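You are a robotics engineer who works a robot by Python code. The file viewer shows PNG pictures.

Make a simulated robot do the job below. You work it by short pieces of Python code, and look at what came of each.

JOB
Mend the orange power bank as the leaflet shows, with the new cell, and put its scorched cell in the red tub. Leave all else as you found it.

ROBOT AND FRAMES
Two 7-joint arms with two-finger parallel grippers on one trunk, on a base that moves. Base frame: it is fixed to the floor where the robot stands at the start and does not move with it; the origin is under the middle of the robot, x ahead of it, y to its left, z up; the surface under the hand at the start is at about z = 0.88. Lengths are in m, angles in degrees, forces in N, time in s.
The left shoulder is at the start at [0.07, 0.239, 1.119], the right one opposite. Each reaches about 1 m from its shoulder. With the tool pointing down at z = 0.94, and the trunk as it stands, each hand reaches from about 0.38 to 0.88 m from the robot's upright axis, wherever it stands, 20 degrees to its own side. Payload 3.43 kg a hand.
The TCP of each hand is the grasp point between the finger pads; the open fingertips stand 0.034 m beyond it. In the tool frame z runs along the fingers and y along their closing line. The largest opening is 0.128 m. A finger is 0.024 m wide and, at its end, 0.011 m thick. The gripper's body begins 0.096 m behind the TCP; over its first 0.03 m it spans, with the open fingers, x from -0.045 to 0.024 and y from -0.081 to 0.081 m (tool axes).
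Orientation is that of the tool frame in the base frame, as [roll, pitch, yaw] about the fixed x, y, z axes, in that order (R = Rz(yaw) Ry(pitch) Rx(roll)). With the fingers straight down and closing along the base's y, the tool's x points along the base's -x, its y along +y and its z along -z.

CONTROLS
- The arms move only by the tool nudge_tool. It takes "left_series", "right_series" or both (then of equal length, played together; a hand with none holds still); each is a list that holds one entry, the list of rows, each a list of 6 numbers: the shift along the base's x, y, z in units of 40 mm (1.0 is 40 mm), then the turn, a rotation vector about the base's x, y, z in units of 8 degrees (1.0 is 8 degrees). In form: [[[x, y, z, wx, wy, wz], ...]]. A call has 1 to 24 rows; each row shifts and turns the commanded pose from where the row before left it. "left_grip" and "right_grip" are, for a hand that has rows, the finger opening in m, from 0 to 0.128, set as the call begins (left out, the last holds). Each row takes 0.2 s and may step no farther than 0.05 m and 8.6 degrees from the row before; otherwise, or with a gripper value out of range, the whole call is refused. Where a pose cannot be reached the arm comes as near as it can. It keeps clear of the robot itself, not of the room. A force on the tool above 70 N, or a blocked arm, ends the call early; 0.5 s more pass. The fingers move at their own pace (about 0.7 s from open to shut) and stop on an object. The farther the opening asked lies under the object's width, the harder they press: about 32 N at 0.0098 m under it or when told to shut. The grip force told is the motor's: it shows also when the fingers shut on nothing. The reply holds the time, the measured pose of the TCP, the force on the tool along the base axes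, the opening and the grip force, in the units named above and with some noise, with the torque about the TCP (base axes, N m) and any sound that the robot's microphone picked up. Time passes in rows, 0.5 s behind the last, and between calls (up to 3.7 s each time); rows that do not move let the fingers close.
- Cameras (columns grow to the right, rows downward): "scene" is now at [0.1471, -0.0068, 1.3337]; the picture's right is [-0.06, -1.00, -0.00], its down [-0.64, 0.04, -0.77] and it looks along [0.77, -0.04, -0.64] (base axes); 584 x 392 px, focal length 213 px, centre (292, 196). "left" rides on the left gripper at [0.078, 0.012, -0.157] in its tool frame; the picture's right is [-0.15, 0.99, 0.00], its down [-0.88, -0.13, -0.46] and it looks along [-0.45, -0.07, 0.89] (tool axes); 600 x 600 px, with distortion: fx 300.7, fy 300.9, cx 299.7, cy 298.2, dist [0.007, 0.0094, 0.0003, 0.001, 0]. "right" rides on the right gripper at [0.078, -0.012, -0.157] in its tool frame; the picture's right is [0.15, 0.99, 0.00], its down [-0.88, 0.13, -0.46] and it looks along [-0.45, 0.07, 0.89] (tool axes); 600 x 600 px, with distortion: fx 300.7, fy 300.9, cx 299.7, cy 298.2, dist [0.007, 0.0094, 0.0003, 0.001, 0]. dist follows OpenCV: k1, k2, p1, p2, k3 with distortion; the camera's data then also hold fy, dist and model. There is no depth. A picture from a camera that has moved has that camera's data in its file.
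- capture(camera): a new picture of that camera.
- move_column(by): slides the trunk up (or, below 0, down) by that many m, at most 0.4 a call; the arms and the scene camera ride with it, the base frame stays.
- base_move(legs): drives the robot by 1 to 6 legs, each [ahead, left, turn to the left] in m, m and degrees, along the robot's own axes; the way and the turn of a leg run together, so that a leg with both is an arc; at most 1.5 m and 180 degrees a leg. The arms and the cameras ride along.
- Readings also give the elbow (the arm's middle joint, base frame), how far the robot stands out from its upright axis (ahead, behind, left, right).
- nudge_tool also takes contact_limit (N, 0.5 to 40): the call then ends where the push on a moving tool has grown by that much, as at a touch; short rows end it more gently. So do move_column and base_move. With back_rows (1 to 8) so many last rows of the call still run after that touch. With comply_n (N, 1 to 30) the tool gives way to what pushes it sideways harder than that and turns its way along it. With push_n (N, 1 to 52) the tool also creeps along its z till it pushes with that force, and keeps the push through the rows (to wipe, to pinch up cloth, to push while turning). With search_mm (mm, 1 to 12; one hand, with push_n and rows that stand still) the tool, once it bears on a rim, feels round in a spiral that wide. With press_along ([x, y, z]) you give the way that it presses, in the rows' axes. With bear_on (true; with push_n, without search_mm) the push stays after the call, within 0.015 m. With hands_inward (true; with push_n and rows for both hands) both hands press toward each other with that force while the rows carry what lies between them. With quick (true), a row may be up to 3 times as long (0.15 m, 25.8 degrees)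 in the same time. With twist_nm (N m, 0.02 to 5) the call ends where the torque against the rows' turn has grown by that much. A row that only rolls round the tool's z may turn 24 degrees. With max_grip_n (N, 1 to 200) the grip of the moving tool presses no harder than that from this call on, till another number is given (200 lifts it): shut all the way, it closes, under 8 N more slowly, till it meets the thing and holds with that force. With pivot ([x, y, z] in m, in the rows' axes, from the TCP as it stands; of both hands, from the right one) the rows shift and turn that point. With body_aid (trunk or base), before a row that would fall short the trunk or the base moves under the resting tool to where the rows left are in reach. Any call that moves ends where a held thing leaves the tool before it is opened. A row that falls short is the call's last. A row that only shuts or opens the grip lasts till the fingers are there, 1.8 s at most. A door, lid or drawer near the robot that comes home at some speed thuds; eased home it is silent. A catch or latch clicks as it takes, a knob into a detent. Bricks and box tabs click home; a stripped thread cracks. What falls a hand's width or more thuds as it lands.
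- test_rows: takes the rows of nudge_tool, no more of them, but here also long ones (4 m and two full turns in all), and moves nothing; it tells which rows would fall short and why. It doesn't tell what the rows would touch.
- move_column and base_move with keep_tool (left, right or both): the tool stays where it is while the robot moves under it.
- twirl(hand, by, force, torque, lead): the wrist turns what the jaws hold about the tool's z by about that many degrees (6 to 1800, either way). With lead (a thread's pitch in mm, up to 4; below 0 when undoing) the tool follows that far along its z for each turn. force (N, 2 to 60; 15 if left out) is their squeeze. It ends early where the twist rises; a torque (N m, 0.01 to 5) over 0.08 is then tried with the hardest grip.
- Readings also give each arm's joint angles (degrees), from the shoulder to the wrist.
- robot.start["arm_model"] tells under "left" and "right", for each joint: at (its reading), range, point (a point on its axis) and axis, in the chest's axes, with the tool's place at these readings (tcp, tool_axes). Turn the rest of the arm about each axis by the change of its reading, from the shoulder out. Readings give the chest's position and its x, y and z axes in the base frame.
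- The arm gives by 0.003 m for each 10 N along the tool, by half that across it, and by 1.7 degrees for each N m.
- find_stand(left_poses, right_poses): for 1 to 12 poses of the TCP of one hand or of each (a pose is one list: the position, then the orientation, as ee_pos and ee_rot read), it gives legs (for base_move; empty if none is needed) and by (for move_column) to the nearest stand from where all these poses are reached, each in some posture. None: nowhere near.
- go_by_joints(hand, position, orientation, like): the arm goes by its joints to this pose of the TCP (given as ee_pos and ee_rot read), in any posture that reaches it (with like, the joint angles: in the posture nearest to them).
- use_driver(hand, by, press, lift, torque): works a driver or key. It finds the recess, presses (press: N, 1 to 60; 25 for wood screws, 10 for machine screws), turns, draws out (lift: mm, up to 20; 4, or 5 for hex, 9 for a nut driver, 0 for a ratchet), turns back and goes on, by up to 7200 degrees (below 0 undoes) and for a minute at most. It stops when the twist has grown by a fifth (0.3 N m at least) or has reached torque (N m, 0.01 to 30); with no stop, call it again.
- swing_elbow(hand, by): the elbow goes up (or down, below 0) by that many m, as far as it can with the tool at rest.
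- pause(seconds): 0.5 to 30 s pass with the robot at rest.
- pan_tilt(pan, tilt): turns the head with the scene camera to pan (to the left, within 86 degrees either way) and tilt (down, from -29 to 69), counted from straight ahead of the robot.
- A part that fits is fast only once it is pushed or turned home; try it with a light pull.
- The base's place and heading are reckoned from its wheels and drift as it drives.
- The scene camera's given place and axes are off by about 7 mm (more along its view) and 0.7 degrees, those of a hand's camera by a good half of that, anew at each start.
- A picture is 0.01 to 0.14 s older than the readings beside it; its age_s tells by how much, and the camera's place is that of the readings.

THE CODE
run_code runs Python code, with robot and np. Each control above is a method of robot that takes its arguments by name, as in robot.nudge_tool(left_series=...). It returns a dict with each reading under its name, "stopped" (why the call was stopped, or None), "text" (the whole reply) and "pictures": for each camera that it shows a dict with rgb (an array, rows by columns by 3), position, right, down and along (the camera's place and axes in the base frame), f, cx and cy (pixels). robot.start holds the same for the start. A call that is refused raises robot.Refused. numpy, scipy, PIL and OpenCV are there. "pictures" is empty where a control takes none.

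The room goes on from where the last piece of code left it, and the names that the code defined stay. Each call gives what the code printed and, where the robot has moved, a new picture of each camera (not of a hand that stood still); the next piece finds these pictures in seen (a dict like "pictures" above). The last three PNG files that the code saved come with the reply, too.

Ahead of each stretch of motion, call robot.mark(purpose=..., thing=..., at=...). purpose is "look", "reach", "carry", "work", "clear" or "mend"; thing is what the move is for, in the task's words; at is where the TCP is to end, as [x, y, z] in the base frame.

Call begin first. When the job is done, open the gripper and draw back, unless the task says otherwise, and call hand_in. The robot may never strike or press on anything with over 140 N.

Request:
begin()

```text
The code runs in /workdir/runs/start0.
clock: 0.0
left_ee_pos: [0.6799, 0.0757, 1.0316]
left_ee_rot: [179.9, -0.2, -179.9]
left_ft_force: [0.9, -0.7, -0.5]
left_torque: [0.0, -0.01, 0.0]
left_gripper_width: 0.1281
left_gripper_force: 0.2
left_joint angles: [90.1, 15.6, -64.7, 76.4, 83.5, -114.5, 59.5]
left_elbow: [0.4931, 0.3274, 1.1324]
right_ee_pos: [0.4776, -0.3686, 1.0496]
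right_ee_rot: [180.0, -0.1, -180.0]
right_ft_force: [-0.2, 0.6, -0.4]
right_torque: [0.01, -0.01, -0.01]
right_gripper_width: 0.1279
right_gripper_force: 0.0
right_joint angles: [90.7, 63.1, -61.4, 118.5, -74.9, 115.2, -121.2]
right_elbow: [0.2901, -0.6087, 1.1357]
trunk travel left (down, up): [-0.599, 0.341]
robot x, y, heading: [0.0038, -0.0031, 0.3]
stands out: [0.735, 0.299, 0.41, 0.692]
chest position: [0.005, -0.0019, 1.1182]
chest axes: [[1.0, 0.0, -0.0042], [0.0, 1.0, 0.0013], [0.0042, -0.0013, 1.0]]
head pan, tilt: [-3.2, 39.6]
at 0 s; pictures: scene, right, left
```

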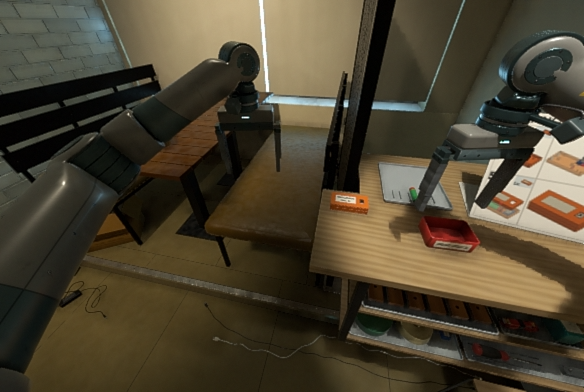

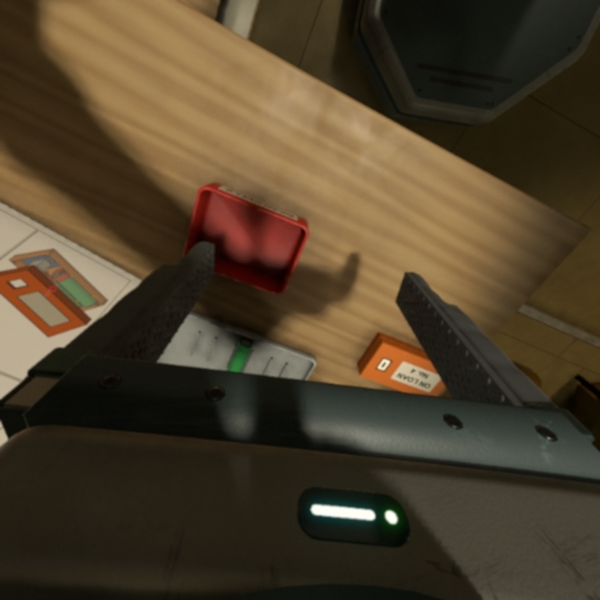

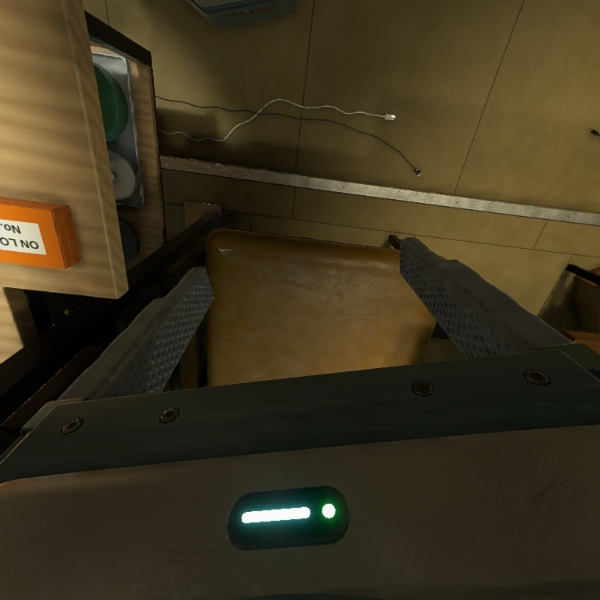

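```python
from PIL import Image
import cv2, os
print(os.getcwd())
print(robot.start.keys())
P=robot.start['pictures']
for k,v in P.items():
    print(k,{a:(b if a!='rgb' else b.shape) for a,b in v.items()})
def save(p,name,box=None,s=3):
    im=Image.fromarray(p['rgb'] if isinstance(p,dict) else p)
    if box: im=im.crop(box)
    im=im.resize((int(im.width*s),int(im.height*s)),Image.LANCZOS); im.save(name)
save(P['scene'],'a.png',(292,100,584,300),5)
save(P['right'],'b.png',(0,150,500,420),3)
print(robot.start['arm_model'])
```

```text
/workdir/runs/start0
dict_keys(['stopped', 'text', 'clock', 'left_ee_pos', 'left_ee_rot', 'left_ft_force', 'left_torque', 'left_gripper_width', 'left_gripper_force', 'left_joint angles', 'left_elbow', 'right_ee_pos', 'right_ee_rot', 'right_ft_force', 'right_torque', 'right_gripper_width', 'right_gripper_force', 'right_joint angles', 'right_elbow', 'trunk travel left (down, up)', 'robot x, y, heading', 'stands out', 'chest position', 'chest axes', 'head pan, tilt', 'pictures', 'arm_model'])
scene {'position': array([ 0.1471, -0.0068,  1.3337]), 'right': array([-0.0555, -0.9985, -0.0011]), 'down': array([-0.6395,  0.0363, -0.7679]), 'along': array([ 0.7668, -0.0419, -0.6405]), 'f': 212.8, 'cx': 292.0, 'cy': 196.0, 'age_s': 0.034, 'rgb': (392, 584, 3)}
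right {'position': array([ 0.3994, -0.3824,  1.2071]), 'right': array([-1.465e-01,  9.892e-01,  6.000e-04]), 'down': array([0.8807, 0.1301, 0.4555]), 'along': array([ 0.4506,  0.0673, -0.8902]), 'f': 300.7, 'cx': 299.7, 'cy': 298.2, 'fy': 300.9, 'dist': array([0.007 , 0.0094, 0.0003, 0.001 , 0.    ]), 'model': 'radial', 'age_s': 0.027, 'rgb': (600, 600, 3)}
left {'position': array([0.6028, 0.0865, 1.1868]), 'right': array([0.1467, 0.9892, 0.0011]), 'down': array([ 0.8808, -0.1311,  0.4549]), 'along': array([ 0.4501, -0.0658, -0.8905]), 'f': 300.7, 'cx': 299.7, 'cy': 298.2, 'fy': 300.9, 'dist': array([0.007 , 0.0094, 0.0003, 0.001 , 0.    ]), 'model': 'radial', 'age_s': 0.043, 'rgb': (600, 600, 3)}
{'left': {'at': [90.07, 15.55, -64.66, 76.42, 83.55, -114.51, 59.51], 'range': [[-66.0, 170.0], [-23.0, 147.0], [-147.0, 147.0], [2.0, 144.0], [-164.0, 164.0], [-115.0, 115.0], [-172.0, 172.0]], 'point': [[0.0652, 0.1648, 0.0004], [0.0652, 0.2409, 0.0003], [0.1891, 0.2754, 0.0009], [0.4858, 0.3274, 0.0165], [0.564, 0.2582, 0.0585], [0.6692, 0.079, 0.1545], [0.6696, 0.0789, 0.0995]], 'axis': [[0.0, -1.0, 0.0013], [-0.0054, 0.0013, 1.0], [-0.9634, -0.2681, -0.0049], [0.1196, -0.4135, -0.9026], [-0.4594, 0.7829, -0.4196], [-0.8611, -0.5084, -0.0057], [-0.0075, 0.0015, 1.0]], 'slides': [False, False, False, False, False, False, False], 'tcp': [0.6709, 0.0787, -0.0815], 'tool_axes': [[-1.0, -0.0011, -0.0075], [-0.0011, 1.0, -0.0015], [0.0075, -0.0015, -1.0]]}, 'right': {'at': [90.73, 63.14, -61.41, 118.49, -74.93, 115.19, -121.22], 'range': [[-66.0, 170.0], [-23.0, 147.0], [-147.0, 147.0], [2.0, 144.0], [-164.0, 164.0], [-115.0, 115.0], [-172.0, 172.0]], 'point': [[0.0652, -0.1618, 0.0009], [0.0652, -0.238, 0.001], [0.1233, -0.3526, 0.0021], [0.2841, -0.6072, 0.0208], [0.3593, -0.5431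, 0.0748], [0.4659, -0.3658, 0.1726], [0.4663, -0.3659, 0.1176]], 'axis': [[0.0, -1.0, 0.0013], [0.0171, -0.0013, -0.9999], [0.4517, -0.8921, 0.0089], [-0.4419, -0.2151, 0.8709], [0.4657, 0.7747, 0.4276], [-0.8552, 0.5182, -0.0074], [0.0075, -0.0018, -1.0]], 'slides': [False, False, False, False, False, False, False], 'tcp': [0.4676, -0.3662, -0.0633], 'tool_axes': [[-1.0, -0.0002, -0.0075], [-0.0001, 1.0, -0.0018], [0.0075, -0.0018, -1.0]]}}
at 0 s; pictures: a.png, b.png
```

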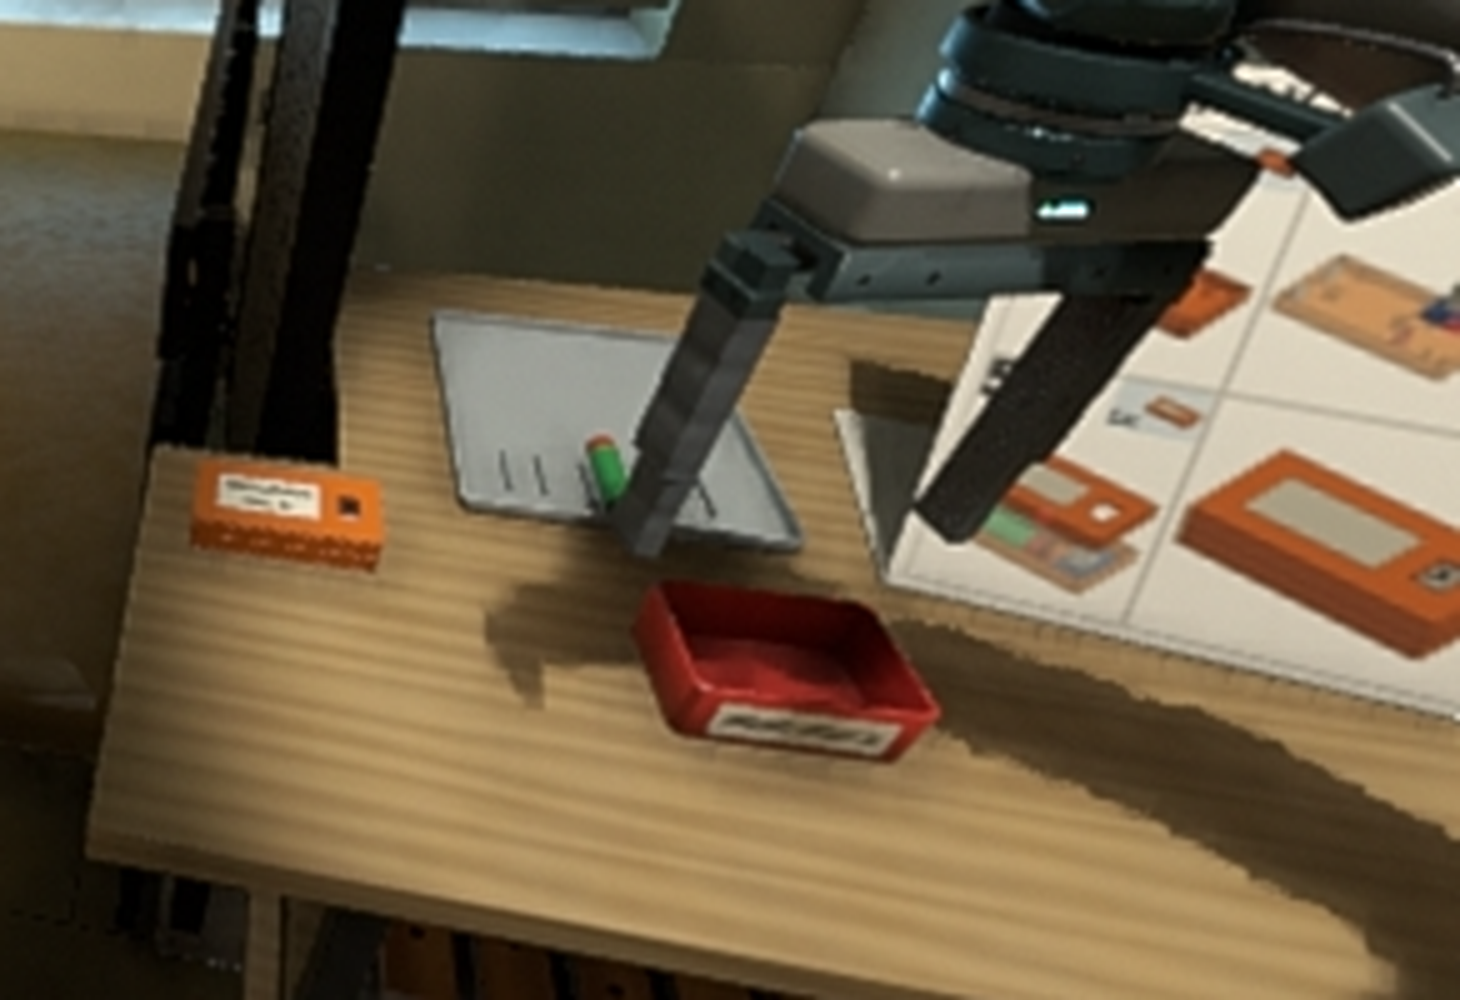

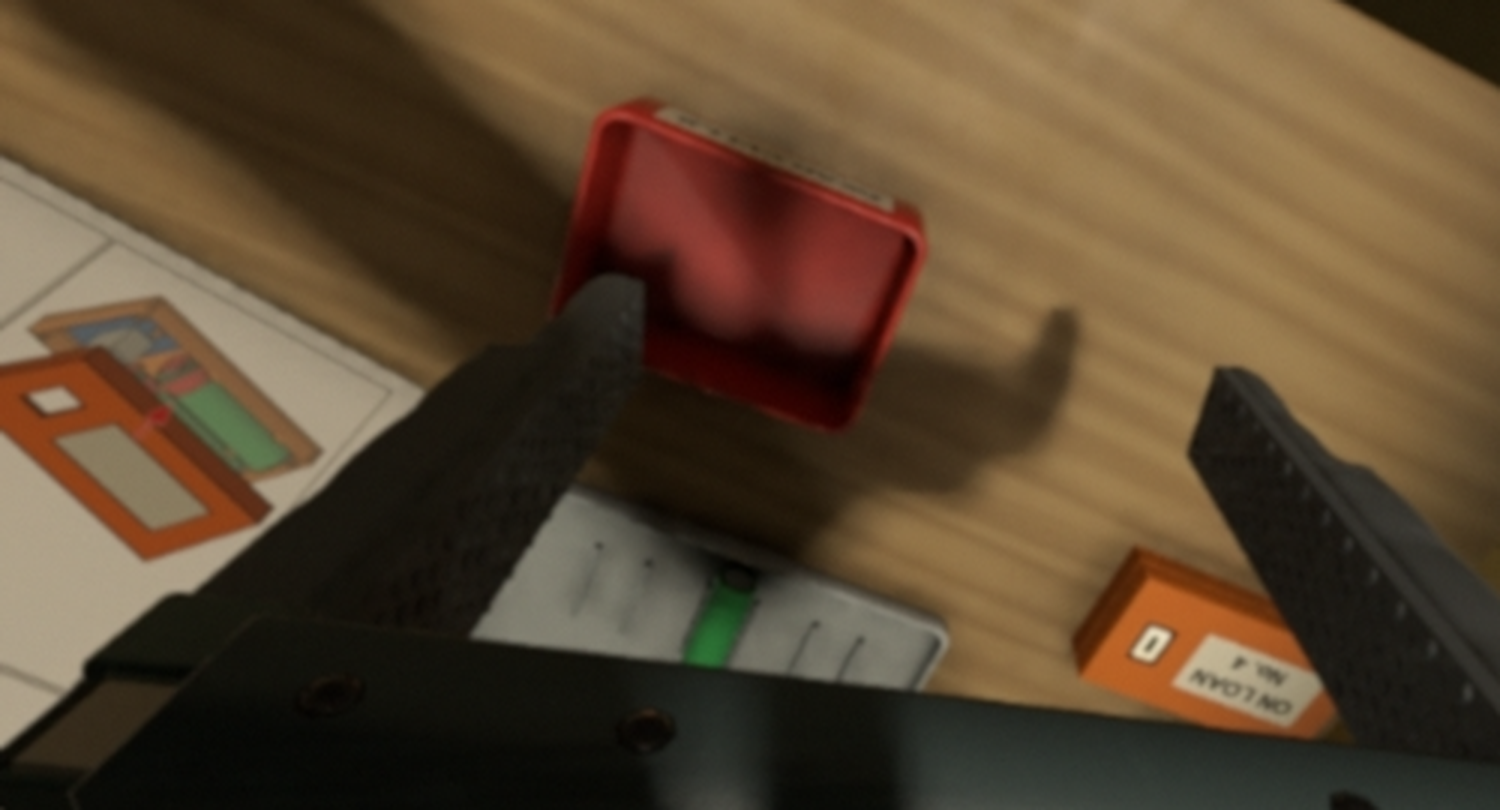

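```python
robot.mark(purpose="look", thing="leaflet", at=[0.4776,-0.3686,1.0496])
r=robot.pan_tilt(pan=-52,tilt=30)
print(r['text'])
s=robot.capture(camera='scene')['pictures']['scene']
S1=s
save(s,'a.png',None,3)
```

```text
clock: 1.6
left_ee_pos: [0.6803, 0.0757, 1.0317]
left_ee_rot: [179.9, -0.2, -179.9]
left_ft_force: [-0.2, 0.3, 0.3]
left_torque: [0.05, -0.01, 0.0]
left_gripper_width: 0.1281
left_gripper_force: 0.0
left_joint angles: [90.1, 15.5, -64.7, 76.3, 83.5, -114.6, 59.4]
left_elbow: [0.4913, 0.324, 1.1332]
right_ee_pos: [0.4778, -0.3686, 1.0494]
right_ee_rot: [179.9, -0.1, -180.0]
right_ft_force: [0.3, 0.3, -1.0]
right_torque: [0.01, -0.01, -0.01]
right_gripper_width: 0.1279
right_gripper_force: 0.0
right_joint angles: [90.7, 63.1, -61.4, 118.4, -74.9, 115.2, -121.3]
right_elbow: [0.2901, -0.6087, 1.1357]
trunk travel left (down, up): [-0.599, 0.341]
robot x, y, heading: [0.0038, -0.0031, 0.3]
stands out: [0.736, 0.299, 0.409, 0.692]
chest position: [0.0049, -0.0019, 1.1182]
chest axes: [[1.0, 0.0, -0.0042], [0.0, 1.0, 0.0013], [0.0042, -0.0013, 1.0]]
head pan, tilt: [-52.0, 30.0]
at 2 s; pictures: scene, a.png
```

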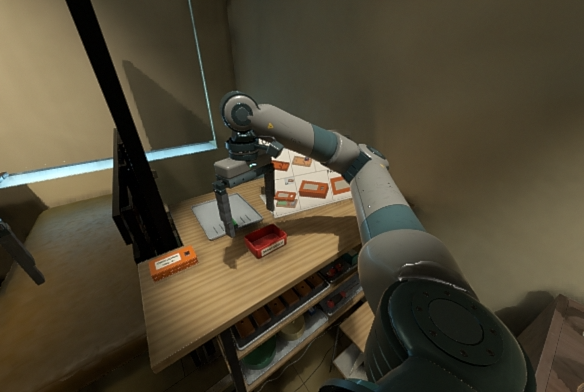

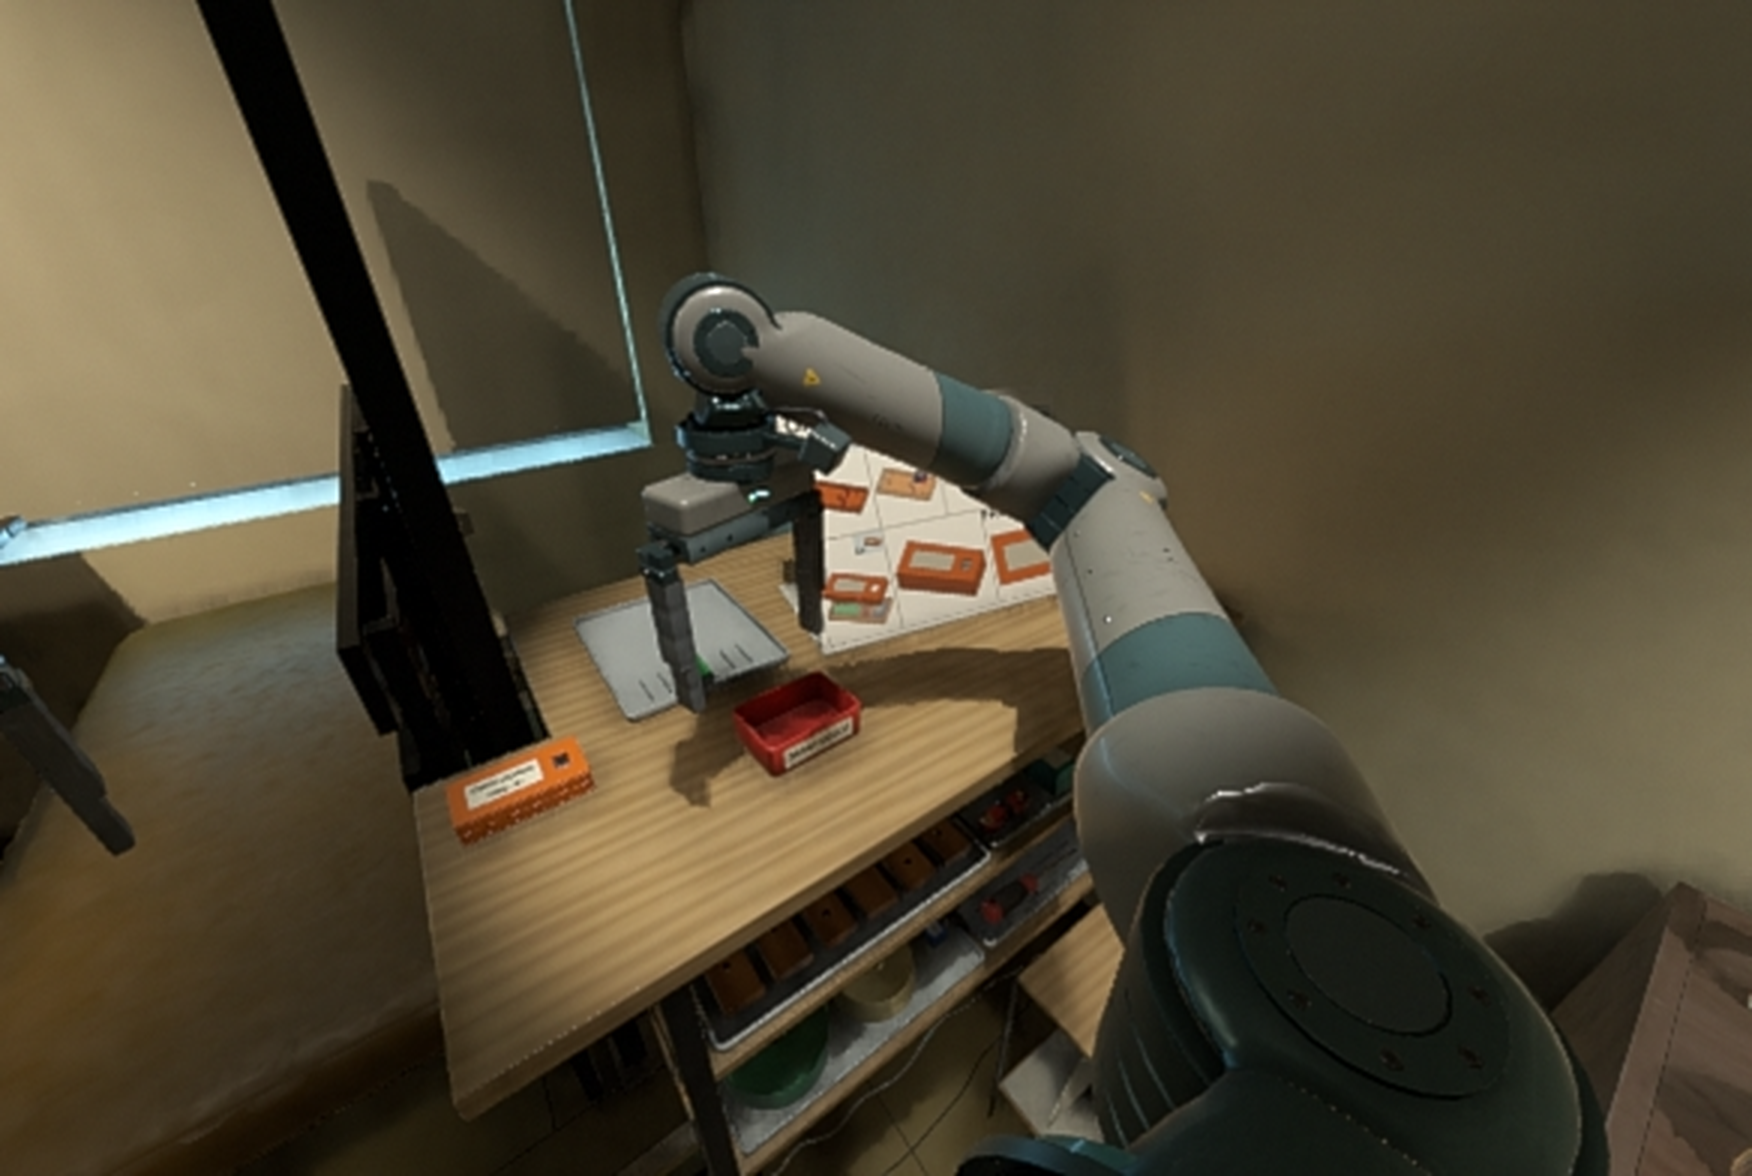

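```python
from scipy.spatial.transform import Rotation as Rot
def ray(p,u,v):
    if 'dist' in p:
        K=np.array([[p['f'],0,p['cx']],[0,p['fy'],p['cy']],[0,0,1]])
        x,y=cv2.undistortPoints(np.array([[[u,v]]],float),K,np.array(p['dist'],float))[0,0]
    else: x=(u-p['cx'])/p['f']; y=(v-p['cy'])/p['f']
    d=np.array(p['right'])*x+np.array(p['down'])*y+np.array(p['along'])
    return np.array(p['position'],float),d/np.linalg.norm(d)
def onz(p,u,v,z):
    o,d=ray(p,u,v); return o+d*(z-o[2])/d[2]
def proj(p,X):
    X=np.atleast_2d(X)-p['position']
    c=np.stack([X@p['right'],X@p['down'],X@p['along']],1)
    if 'dist' in p:
        K=np.array([[p['f'],0,p['cx']],[0,p['fy'],p['cy']],[0,0,1]])
        return cv2.projectPoints(c.reshape(-1,1,3),np.zeros(3),np.zeros(3),K,np.array(p['dist'],float))[0].reshape(-1,2)
    return np.stack([p['cx']+p['f']*c[:,0]/c[:,2],p['cy']+p['f']*c[:,1]/c[:,2]],1)
def tri(obs):
    A=np.zeros((3,3));b=np.zeros(3);rs=[ray(*o) for o in obs]
    for o,d in rs:
        M=np.eye(3)-np.outer(d,d);A+=M;b+=M@o
    X=np.linalg.solve(A,b)
    return X,[float(np.linalg.norm(np.cross(X-o,d))) for o,d in rs]
np.set_printoptions(precision=4,suppress=True)
S0=P['scene'];R0=P['right'];L0=P['left']
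sc=lambda x,y:(S0,292+x/5,100+y/5)
rc=lambda x,y:(R0,x/3,150+y/3)
print('table near-left corner',tri([sc(88,815),(R0,589,229)]),tri([(S1,452/3,1100/3),(R0,589,229)]))
print('bank top near right',tri([sc(384,535),rc(1140,555)]))
print('bank top far right',tri([sc(380,480),rc(1078,668)]))
print('tub near-left top',tri([sc(700,690),rc(915,230)]))
print('leaflet BL',tri([sc(888,582),rc(420,388)]))
print('tray near-left',tri([sc(462,502),rc(946,632)]))
for n,(x,y) in dict(nl=(88,815),fl=(152,447),notch=(338,465),far=(345,275),far2=(980,320),front=(1400,1000),leafBL=(888,582),leafB=(1460,718),trayFL=(434,314),trayNR=(803,547),cell=(605,470)).items():
    print(n,onz(*sc(x,y),0.88))
print('front edge',onz(R0,589,229,.88),onz(R0,220,20,.88))
print('left',onz(L0,126,296,.88),onz(L0,75,0,.88))
for n,(x,y) in dict(a=(822,652),b=(1055,598),c=(1085,715),d=(1235,610)).items(): print(n,onz(S1,x/3,y/3,.88))
```

```text
table near-left corner (array([ 0.4355, -0.0644,  0.8818]), [0.000997858358110523, 0.0009978583581105338]) (array([ 0.4355, -0.0603,  0.8767]), [0.0018031162143464284, 0.0018031162143465815])
bank top near right (array([ 0.5884, -0.2566,  0.9088]), [0.0031110808553911984, 0.0031110808553911767])
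bank top far right (array([ 0.6421, -0.2702,  0.9103]), [0.0010401287290802055, 0.0010401287290803338])
tub near-left top (array([ 0.466 , -0.3682,  0.9187]), [0.002609493994851786, 0.0026094939948519183])
leaflet BL (array([ 0.5573, -0.543 ,  0.8931]), [0.003912100094100243, 0.003912100094100332])
tray near-left (array([ 0.6422, -0.3262,  0.8927]), [0.00368040996205349, 0.0036804099620535526])
nl [ 0.4355 -0.0649  0.88  ]
fl [ 0.7199 -0.1434  0.88  ]
notch [ 0.6931 -0.2658  0.88  ]
far [ 0.9498 -0.3498  0.88  ]
far2 [ 0.8473 -0.8408  0.88  ]
front [ 0.3171 -0.6036  0.88  ]
leafBL [ 0.5654 -0.5599  0.88  ]
leafB [ 0.4524 -0.7895  0.88  ]
trayFL [ 0.8818 -0.4028  0.88  ]
trayNR [ 0.5975 -0.5286  0.88  ]
cell [ 0.6776 -0.4434  0.88  ]
front edge [ 0.4365 -0.0618  0.88  ] [ 0.3205 -0.4603  0.88  ]
left [ 0.7259 -0.1314  0.88  ] [ 0.4861 -0.0657  0.88  ]
a [ 0.5671 -0.5482  0.88  ]
b [ 0.3942 -0.8507  0.88  ]
c [ 0.2632 -0.6392  0.88  ]
d [ 0.1846 -0.9751  0.88  ]
at 2 s; pictures: none, as the robot has not moved
```

```python
A=tri([sc(1103,513),rc(52,401)]);B=tri([sc(1126,622),rc(112,242)]);C=tri([sc(1008,527),rc(235,428)]);D=tri([sc(888,582),rc(420,388)])
print(A,B,C,D)
print('rear foot',onz(*sc(838,410),.88))
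e=np.array([0.3942-0.5671,-0.8507+0.5482,0]);e/=np.linalg.norm(e)
o=np.array([0.566,-0.553,0.882]); bk=np.array([-e[1],e[0],0])
for X in (A,B,C,D): print((X[0]-o)@e,(X[0]-o)@bk,X[0][2]-o[2])
def Rof(rpy): return Rot.from_euler('xyz',rpy,degrees=True)
state={}
def upd(r):
    global last
    last=r; return r
last=r
def pose(h,r=None):
    r=r or last
    return np.array(r[h+'_ee_pos'],float),Rof(r[h+'_ee_rot'])
def rows_through(p0,R0_,wps,step=0.035,astep=7.0,ease=True):
    # wps: list of (p,R). returns rows
    rows=[];pa,Ra=np.array(p0,float),R0_
    for (pb,Rb) in wps:
        pb=np.array(pb,float); Rb=Ra if Rb is None else Rb
        rv=(Rb*Ra.inv()).as_rotvec(degrees=True); d=pb-pa
        n=int(max(1,np.ceil(np.linalg.norm(d)/step),np.ceil(np.linalg.norm(rv)/astep)))
        for i in range(n): rows.append([*(d/n/0.04),*(rv/n/8)])
        pa,Ra=pb,Rb
    return [[float(x) for x in r_] for r_ in rows]
Rdown=Rof([180,0,180])
def RT(yaw,tilt=0,roll=0):
    # tool down, yawed about z; tilt>0 swings the fingers ahead (away from camera side)
    return Rot.from_euler('z',yaw,degrees=True)*Rot.from_euler('y',-tilt,degrees=True)*Rot.from_euler('x',roll,degrees=True)*Rdown
CAM={'right':dict(t=np.array([0.078,-0.012,-0.157])),'left':dict(t=np.array([0.078,0.012,-0.157]))}
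for h in CAM:
    p,Rr=pose(h,robot.start); c=P[h]
    CAM[h].update(right=Rr.inv().apply(c['right']),down=Rr.inv().apply(c['down']),along=Rr.inv().apply(c['along']))
    print(h,Rr.inv().apply(c['position']-p),CAM[h])
def vcam(h,p,Rr):
    c=dict(P[h]);c['position']=np.array(p)+Rr.apply(CAM[h]['t'])
    for k in('right','down','along'):c[k]=Rr.apply(CAM[h][k])
    return c
for lean in (25,35,45):
    up=bk*np.sin(np.radians(lean))+np.array([0,0,np.cos(np.radians(lean))]); n=np.cross(e,up)
    def onl(p,u,v):
        oo,d=ray(p,u,v);X=oo+d*((o-oo)@n)/(d@n);return np.round([(X-o)@e,(X-o)@up],3)
    print(lean,onl(*sc(1103,513)),onl(*rc(52,401)),'cross',onl(*sc(1222,393)),'top',onl(*sc(1250,70)),onl(S1,1005/3,390/3),onl(S1,1000/3,600/3))
```

```text
(array([ 0.5509, -0.6291,  0.9473]), [0.004219986559972485, 0.004219986559972472]) (array([ 0.5129, -0.6384,  0.901 ]), [0.005512605460109581, 0.005512605460109522]) (array([ 0.555 , -0.582 ,  0.9386]), [0.006513332573421105, 0.006513332573420995]) (array([ 0.5573, -0.543 ,  0.8931]), [0.003912100094100243, 0.003912100094100332])
rear foot [ 0.7347 -0.6447  0.88  ]
0.0735493365759654 0.0246074939140299 0.06533785186024488
0.10045992271520754 -0.00371155653398496 0.019010294840635766
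0.03063959058750191 0.004803180977253284 0.05661917693262497
-0.004365403983389257 -0.012476780998303917 0.011070561213617491
right [ 0.0785 -0.0138 -0.1574] {'t': array([ 0.078, -0.012, -0.157]), 'right': array([ 0.1465,  0.9892, -0.0003]), 'down': array([-0.8799,  0.1301, -0.457 ]), 'along': array([-0.4522,  0.0673,  0.8894])}
left [ 0.0776  0.0112 -0.1549] {'t': array([ 0.078,  0.012, -0.157]), 'right': array([-0.1484,  0.9889,  0.0001]), 'down': array([-0.879 , -0.1318, -0.4582]), 'along': array([-0.4531, -0.0681,  0.8888])}
25 [0.081 0.068] [0.071 0.069] cross [0.101 0.142] top [0.05  0.296] [0.307 0.292] [0.255 0.012]
35 [0.086 0.068] [0.076 0.066] cross [0.113 0.145] top [0.072 0.312] [0.341 0.306] [0.257 0.012]
45 [0.091 0.07 ] [0.08  0.065] cross [0.126 0.152] top [0.098 0.34 ] [0.381 0.332] [0.258 0.012]
at 2 s; pictures: none, as the robot has not moved
```

```python
lean=27;up=bk*np.sin(np.radians(lean))+np.array([0,0,np.cos(np.radians(lean))])
cs=np.array([o,o+.44*e,o+.44*e+.3*up,o+.3*up,o+.22*e+.15*up])
for p,yaw,t in [((0.43,-0.69,1.19),-46,45),((0.41,-0.69,1.18),-42,47),((0.40,-0.68,1.19),-42,47)]:
    c=vcam('right',p,RT(yaw,t));print(c['position'],np.round(proj(c,cs)).tolist())
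p0,R0r=pose('right')
rows=rows_through(p0,R0r,[((0.41,-0.69,1.18),RT(-42,47))])
print(len(rows),robot.test_rows(right_series=[rows])['text'])
```

```text
[ 0.3059 -0.5788  1.2459] [[549.0, -1.0], [129.0, 61.0], [146.0, 305.0], [505.0, 324.0], [305.0, 186.0]]
[ 0.2771 -0.5865  1.23  ] [[545.0, 33.0], [128.0, 55.0], [143.0, 306.0], [490.0, 334.0], [308.0, 195.0]]
[ 0.2671 -0.5765  1.24  ] [[530.0, 42.0], [135.0, 61.0], [148.0, 301.0], [480.0, 328.0], [307.0, 195.0]]
11 every row is in reach
at 2 s; pictures: scene
```

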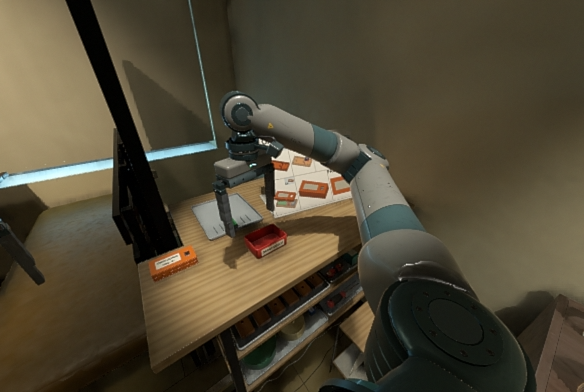

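```python
tgt=(0.415,-0.695,1.19)
robot.mark(purpose="look", thing="leaflet", at=list(tgt))
rows=rows_through(p0,R0r,[(tgt,RT(-42,50))])
r=upd(robot.nudge_tool(right_series=[rows]));print(r['text'])
def avg(cam,n=6):
    ps=[robot.capture(camera=cam)['pictures'][cam] for i in range(n)]
    p=dict(ps[-1]);p['rgb']=np.clip(np.mean([q['rgb'].astype(float) for q in ps],0)+.5,0,255).astype(np.uint8)
    for k in('position','right','down','along'):p[k]=np.mean([q[k] for q in ps],0)
    return p
R1=avg('right');S2=avg('scene')
save(R1['rgb'][::-1,::-1].copy(),'a.png',(0,230,600,600),3)
save(S2,'b.png',(130,120,400,300),6)
```

```text
clock: 5.1
left_ee_pos: [0.6802, 0.0757, 1.0317]
left_ee_rot: [179.9, -0.2, -179.9]
left_ft_force: [-0.4, -0.3, 0.6]
left_torque: [0.04, -0.02, -0.01]
left_gripper_width: 0.1281
left_gripper_force: 0.0
left_joint angles: [90.2, 15.5, -64.7, 76.0, 83.5, -114.6, 59.2]
left_elbow: [0.4913, 0.324, 1.1332]
right_ee_pos: [0.4134, -0.6931, 1.194]
right_ee_rot: [-179.4, 50.1, 138.2]
right_ft_force: [0.0, -0.5, 0.2]
right_torque: [-0.02, 0.0, 0.0]
right_gripper_width: 0.1279
right_gripper_force: 0.1
right_joint angles: [103.6, 97.6, -59.4, 119.1, -114.9, 102.1, -130.9]
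right_elbow: [0.036, -0.6686, 1.1284]
right joints allow a turn about the tool's z of: [300.0, -40.0]
trunk travel left (down, up): [-0.599, 0.341]
robot x, y, heading: [0.0038, -0.0031, 0.3]
stands out: [0.736, 0.299, 0.409, 0.772]
chest position: [0.0043, -0.0027, 1.1169]
chest axes: [[1.0, 0.0, -0.0032], [0.0, 1.0, 0.0019], [0.0032, -0.0019, 1.0]]
head pan, tilt: [-52.0, 30.0]
at 5 s; pictures: scene, right, a.png, b.png
```

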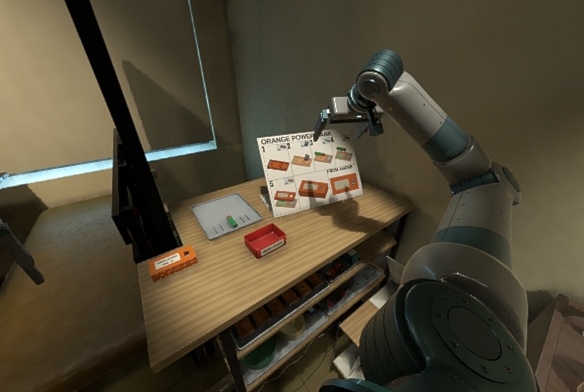

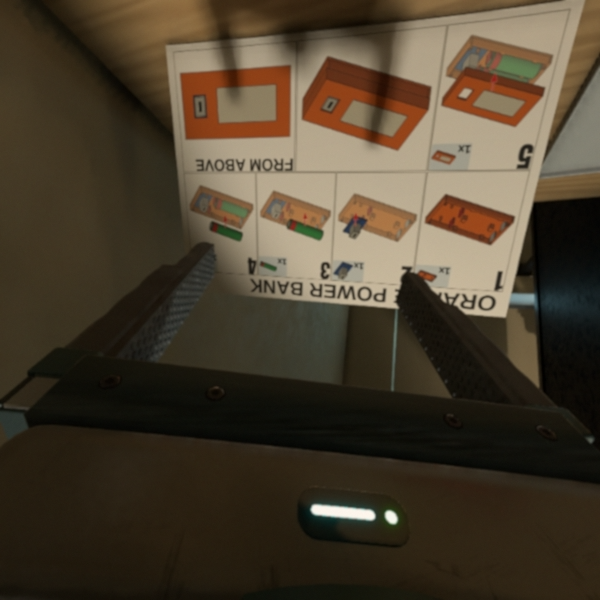

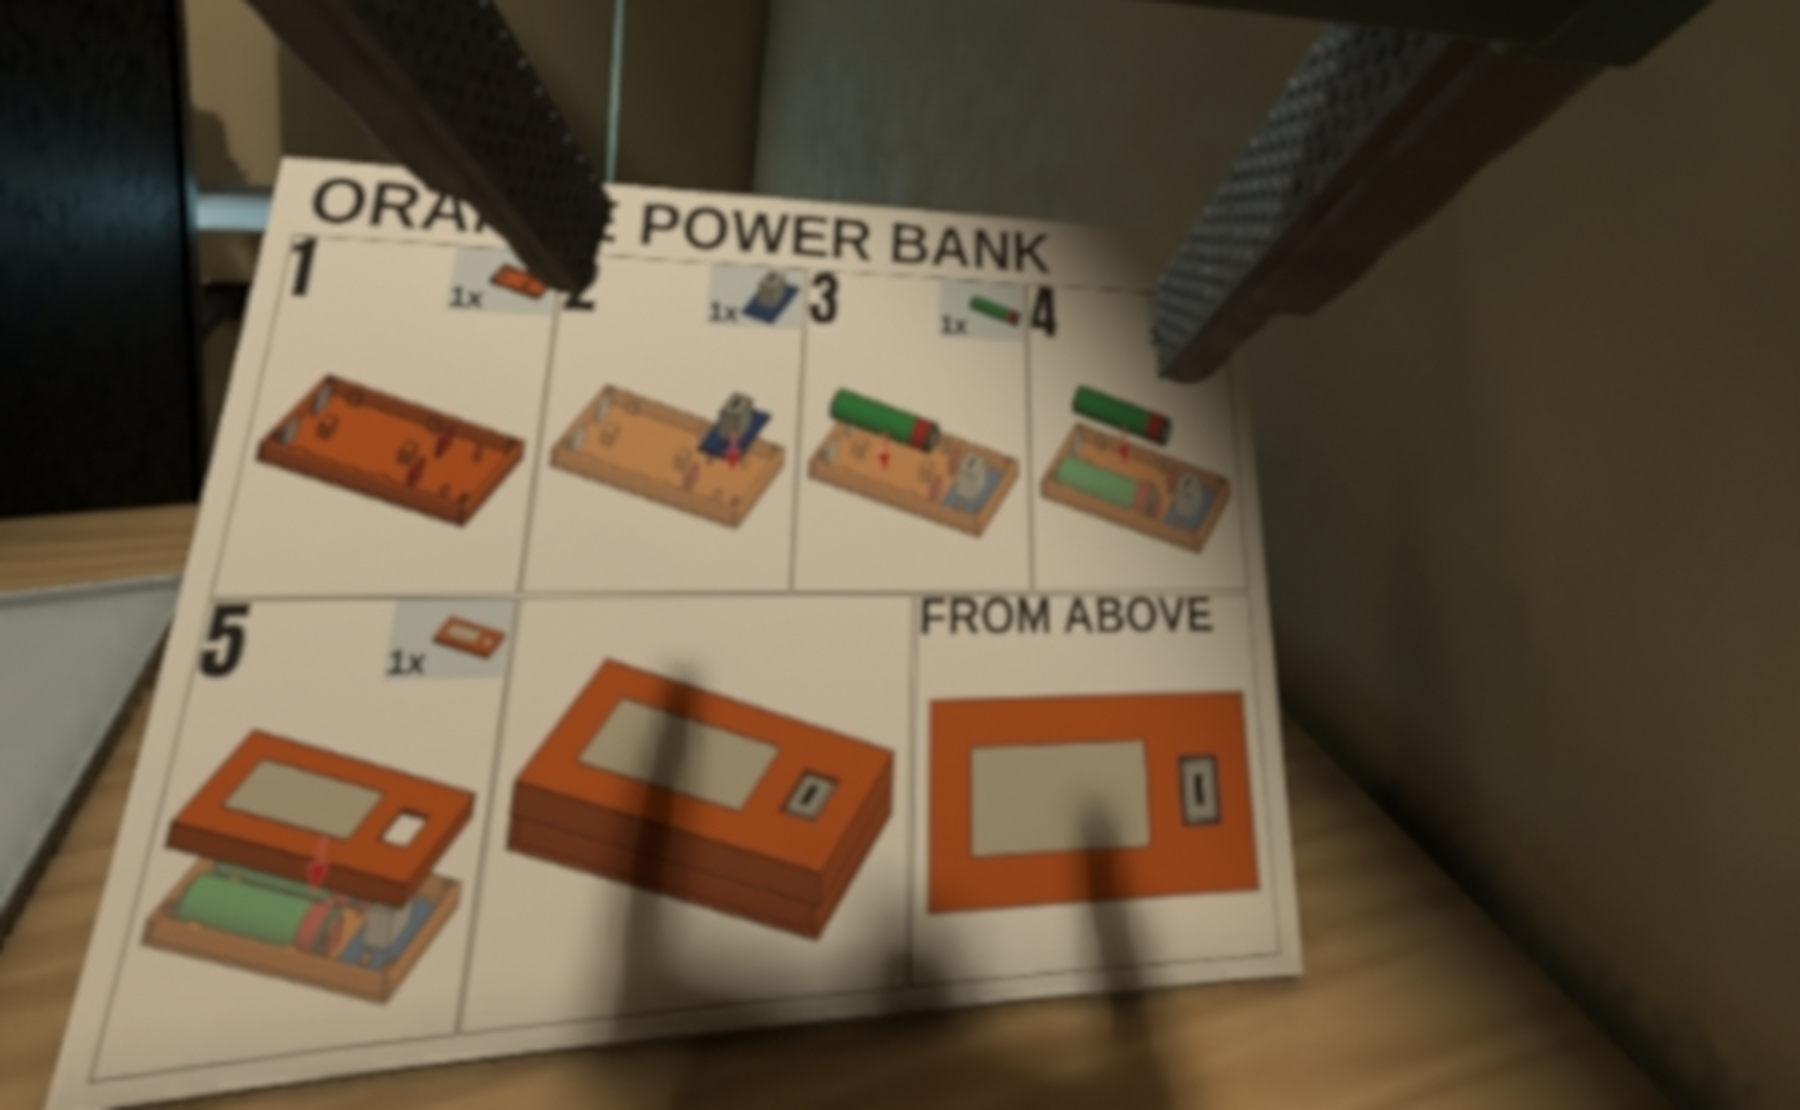

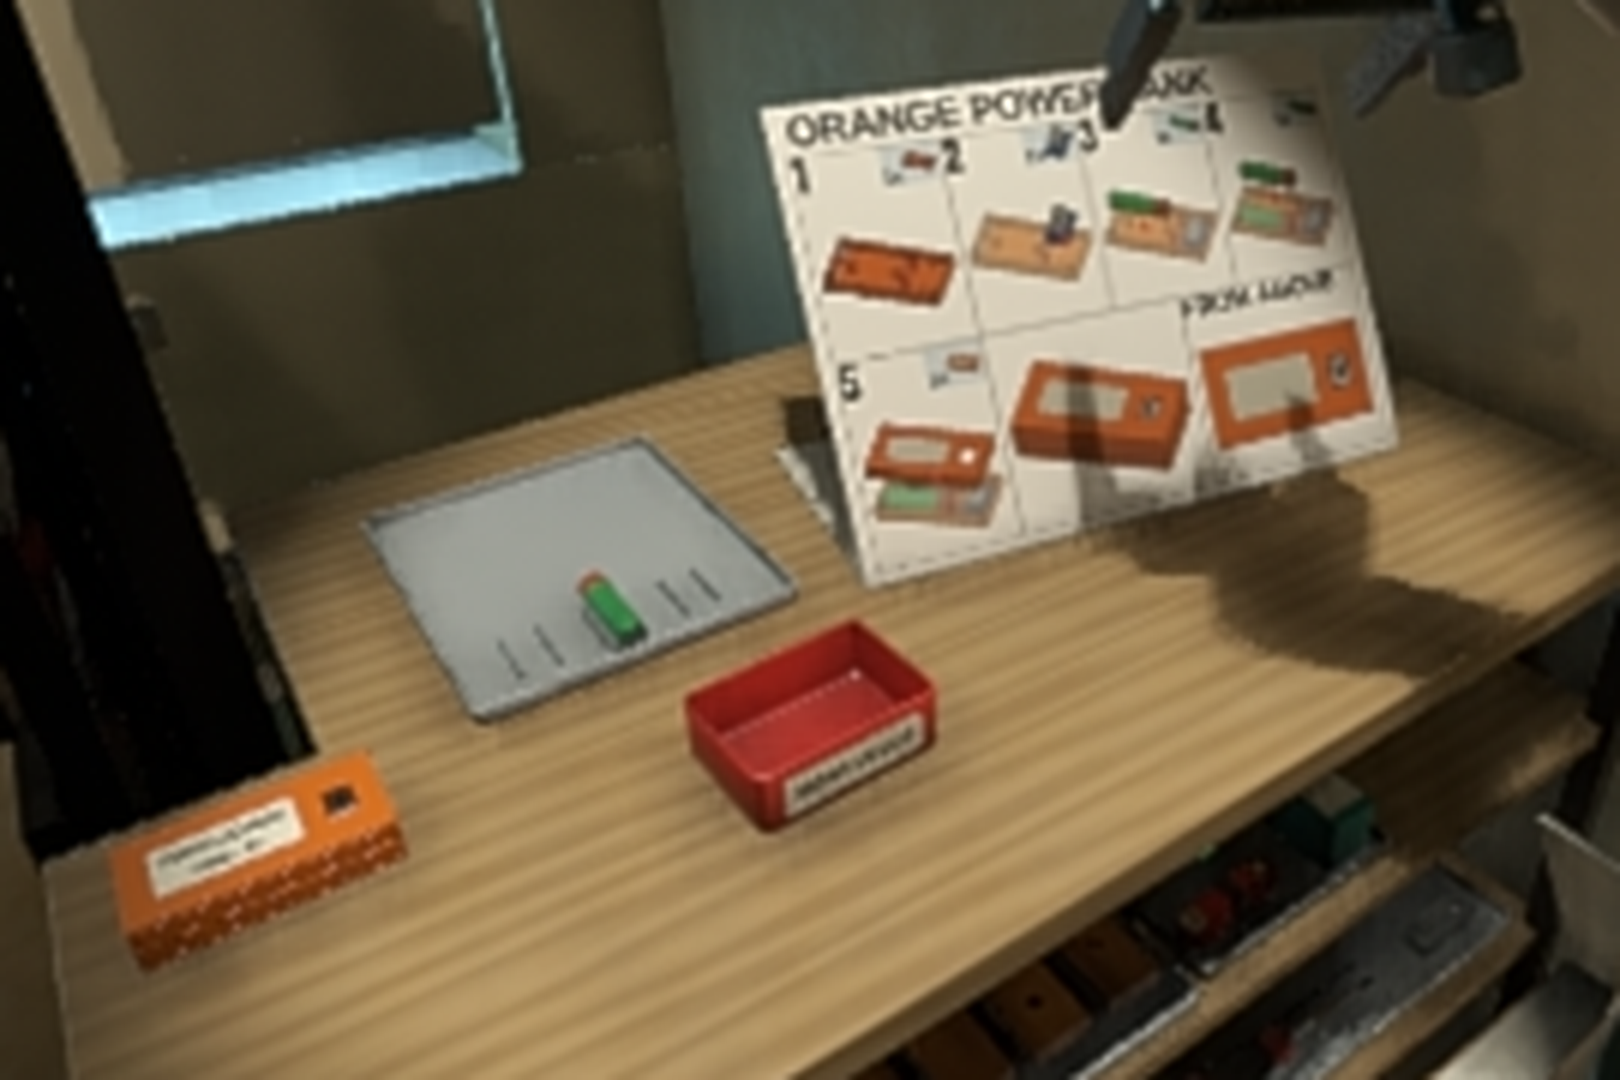

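```python
from scipy.ndimage import gaussian_filter
def deconv(rgb,sig=1.1,it=25):
    x=rgb.astype(float)+1;u=x.copy();g=lambda a:gaussian_filter(a,(sig,sig,0))
    for i in range(it):u*=g(x/g(u))
    return np.clip(u-1,0,255).astype(np.uint8)
def gam(rgb,g=.7): return (255*(rgb/255.)**g).astype(np.uint8)
R1=avg('right',16)
d=gam(deconv(R1['rgb'],1.1,40)[::-1,::-1].copy(),.8)
save(d,'a.png',(78,345,270,415),9)
save(d,'b.png',(262,350,418,422),11)
save(d,'c.png',(40,440,305,572),7)
print(robot.capture(camera='left')['text'][:60])
```

```text
taken
at 5 s; pictures: a.png, b.png, c.png
```

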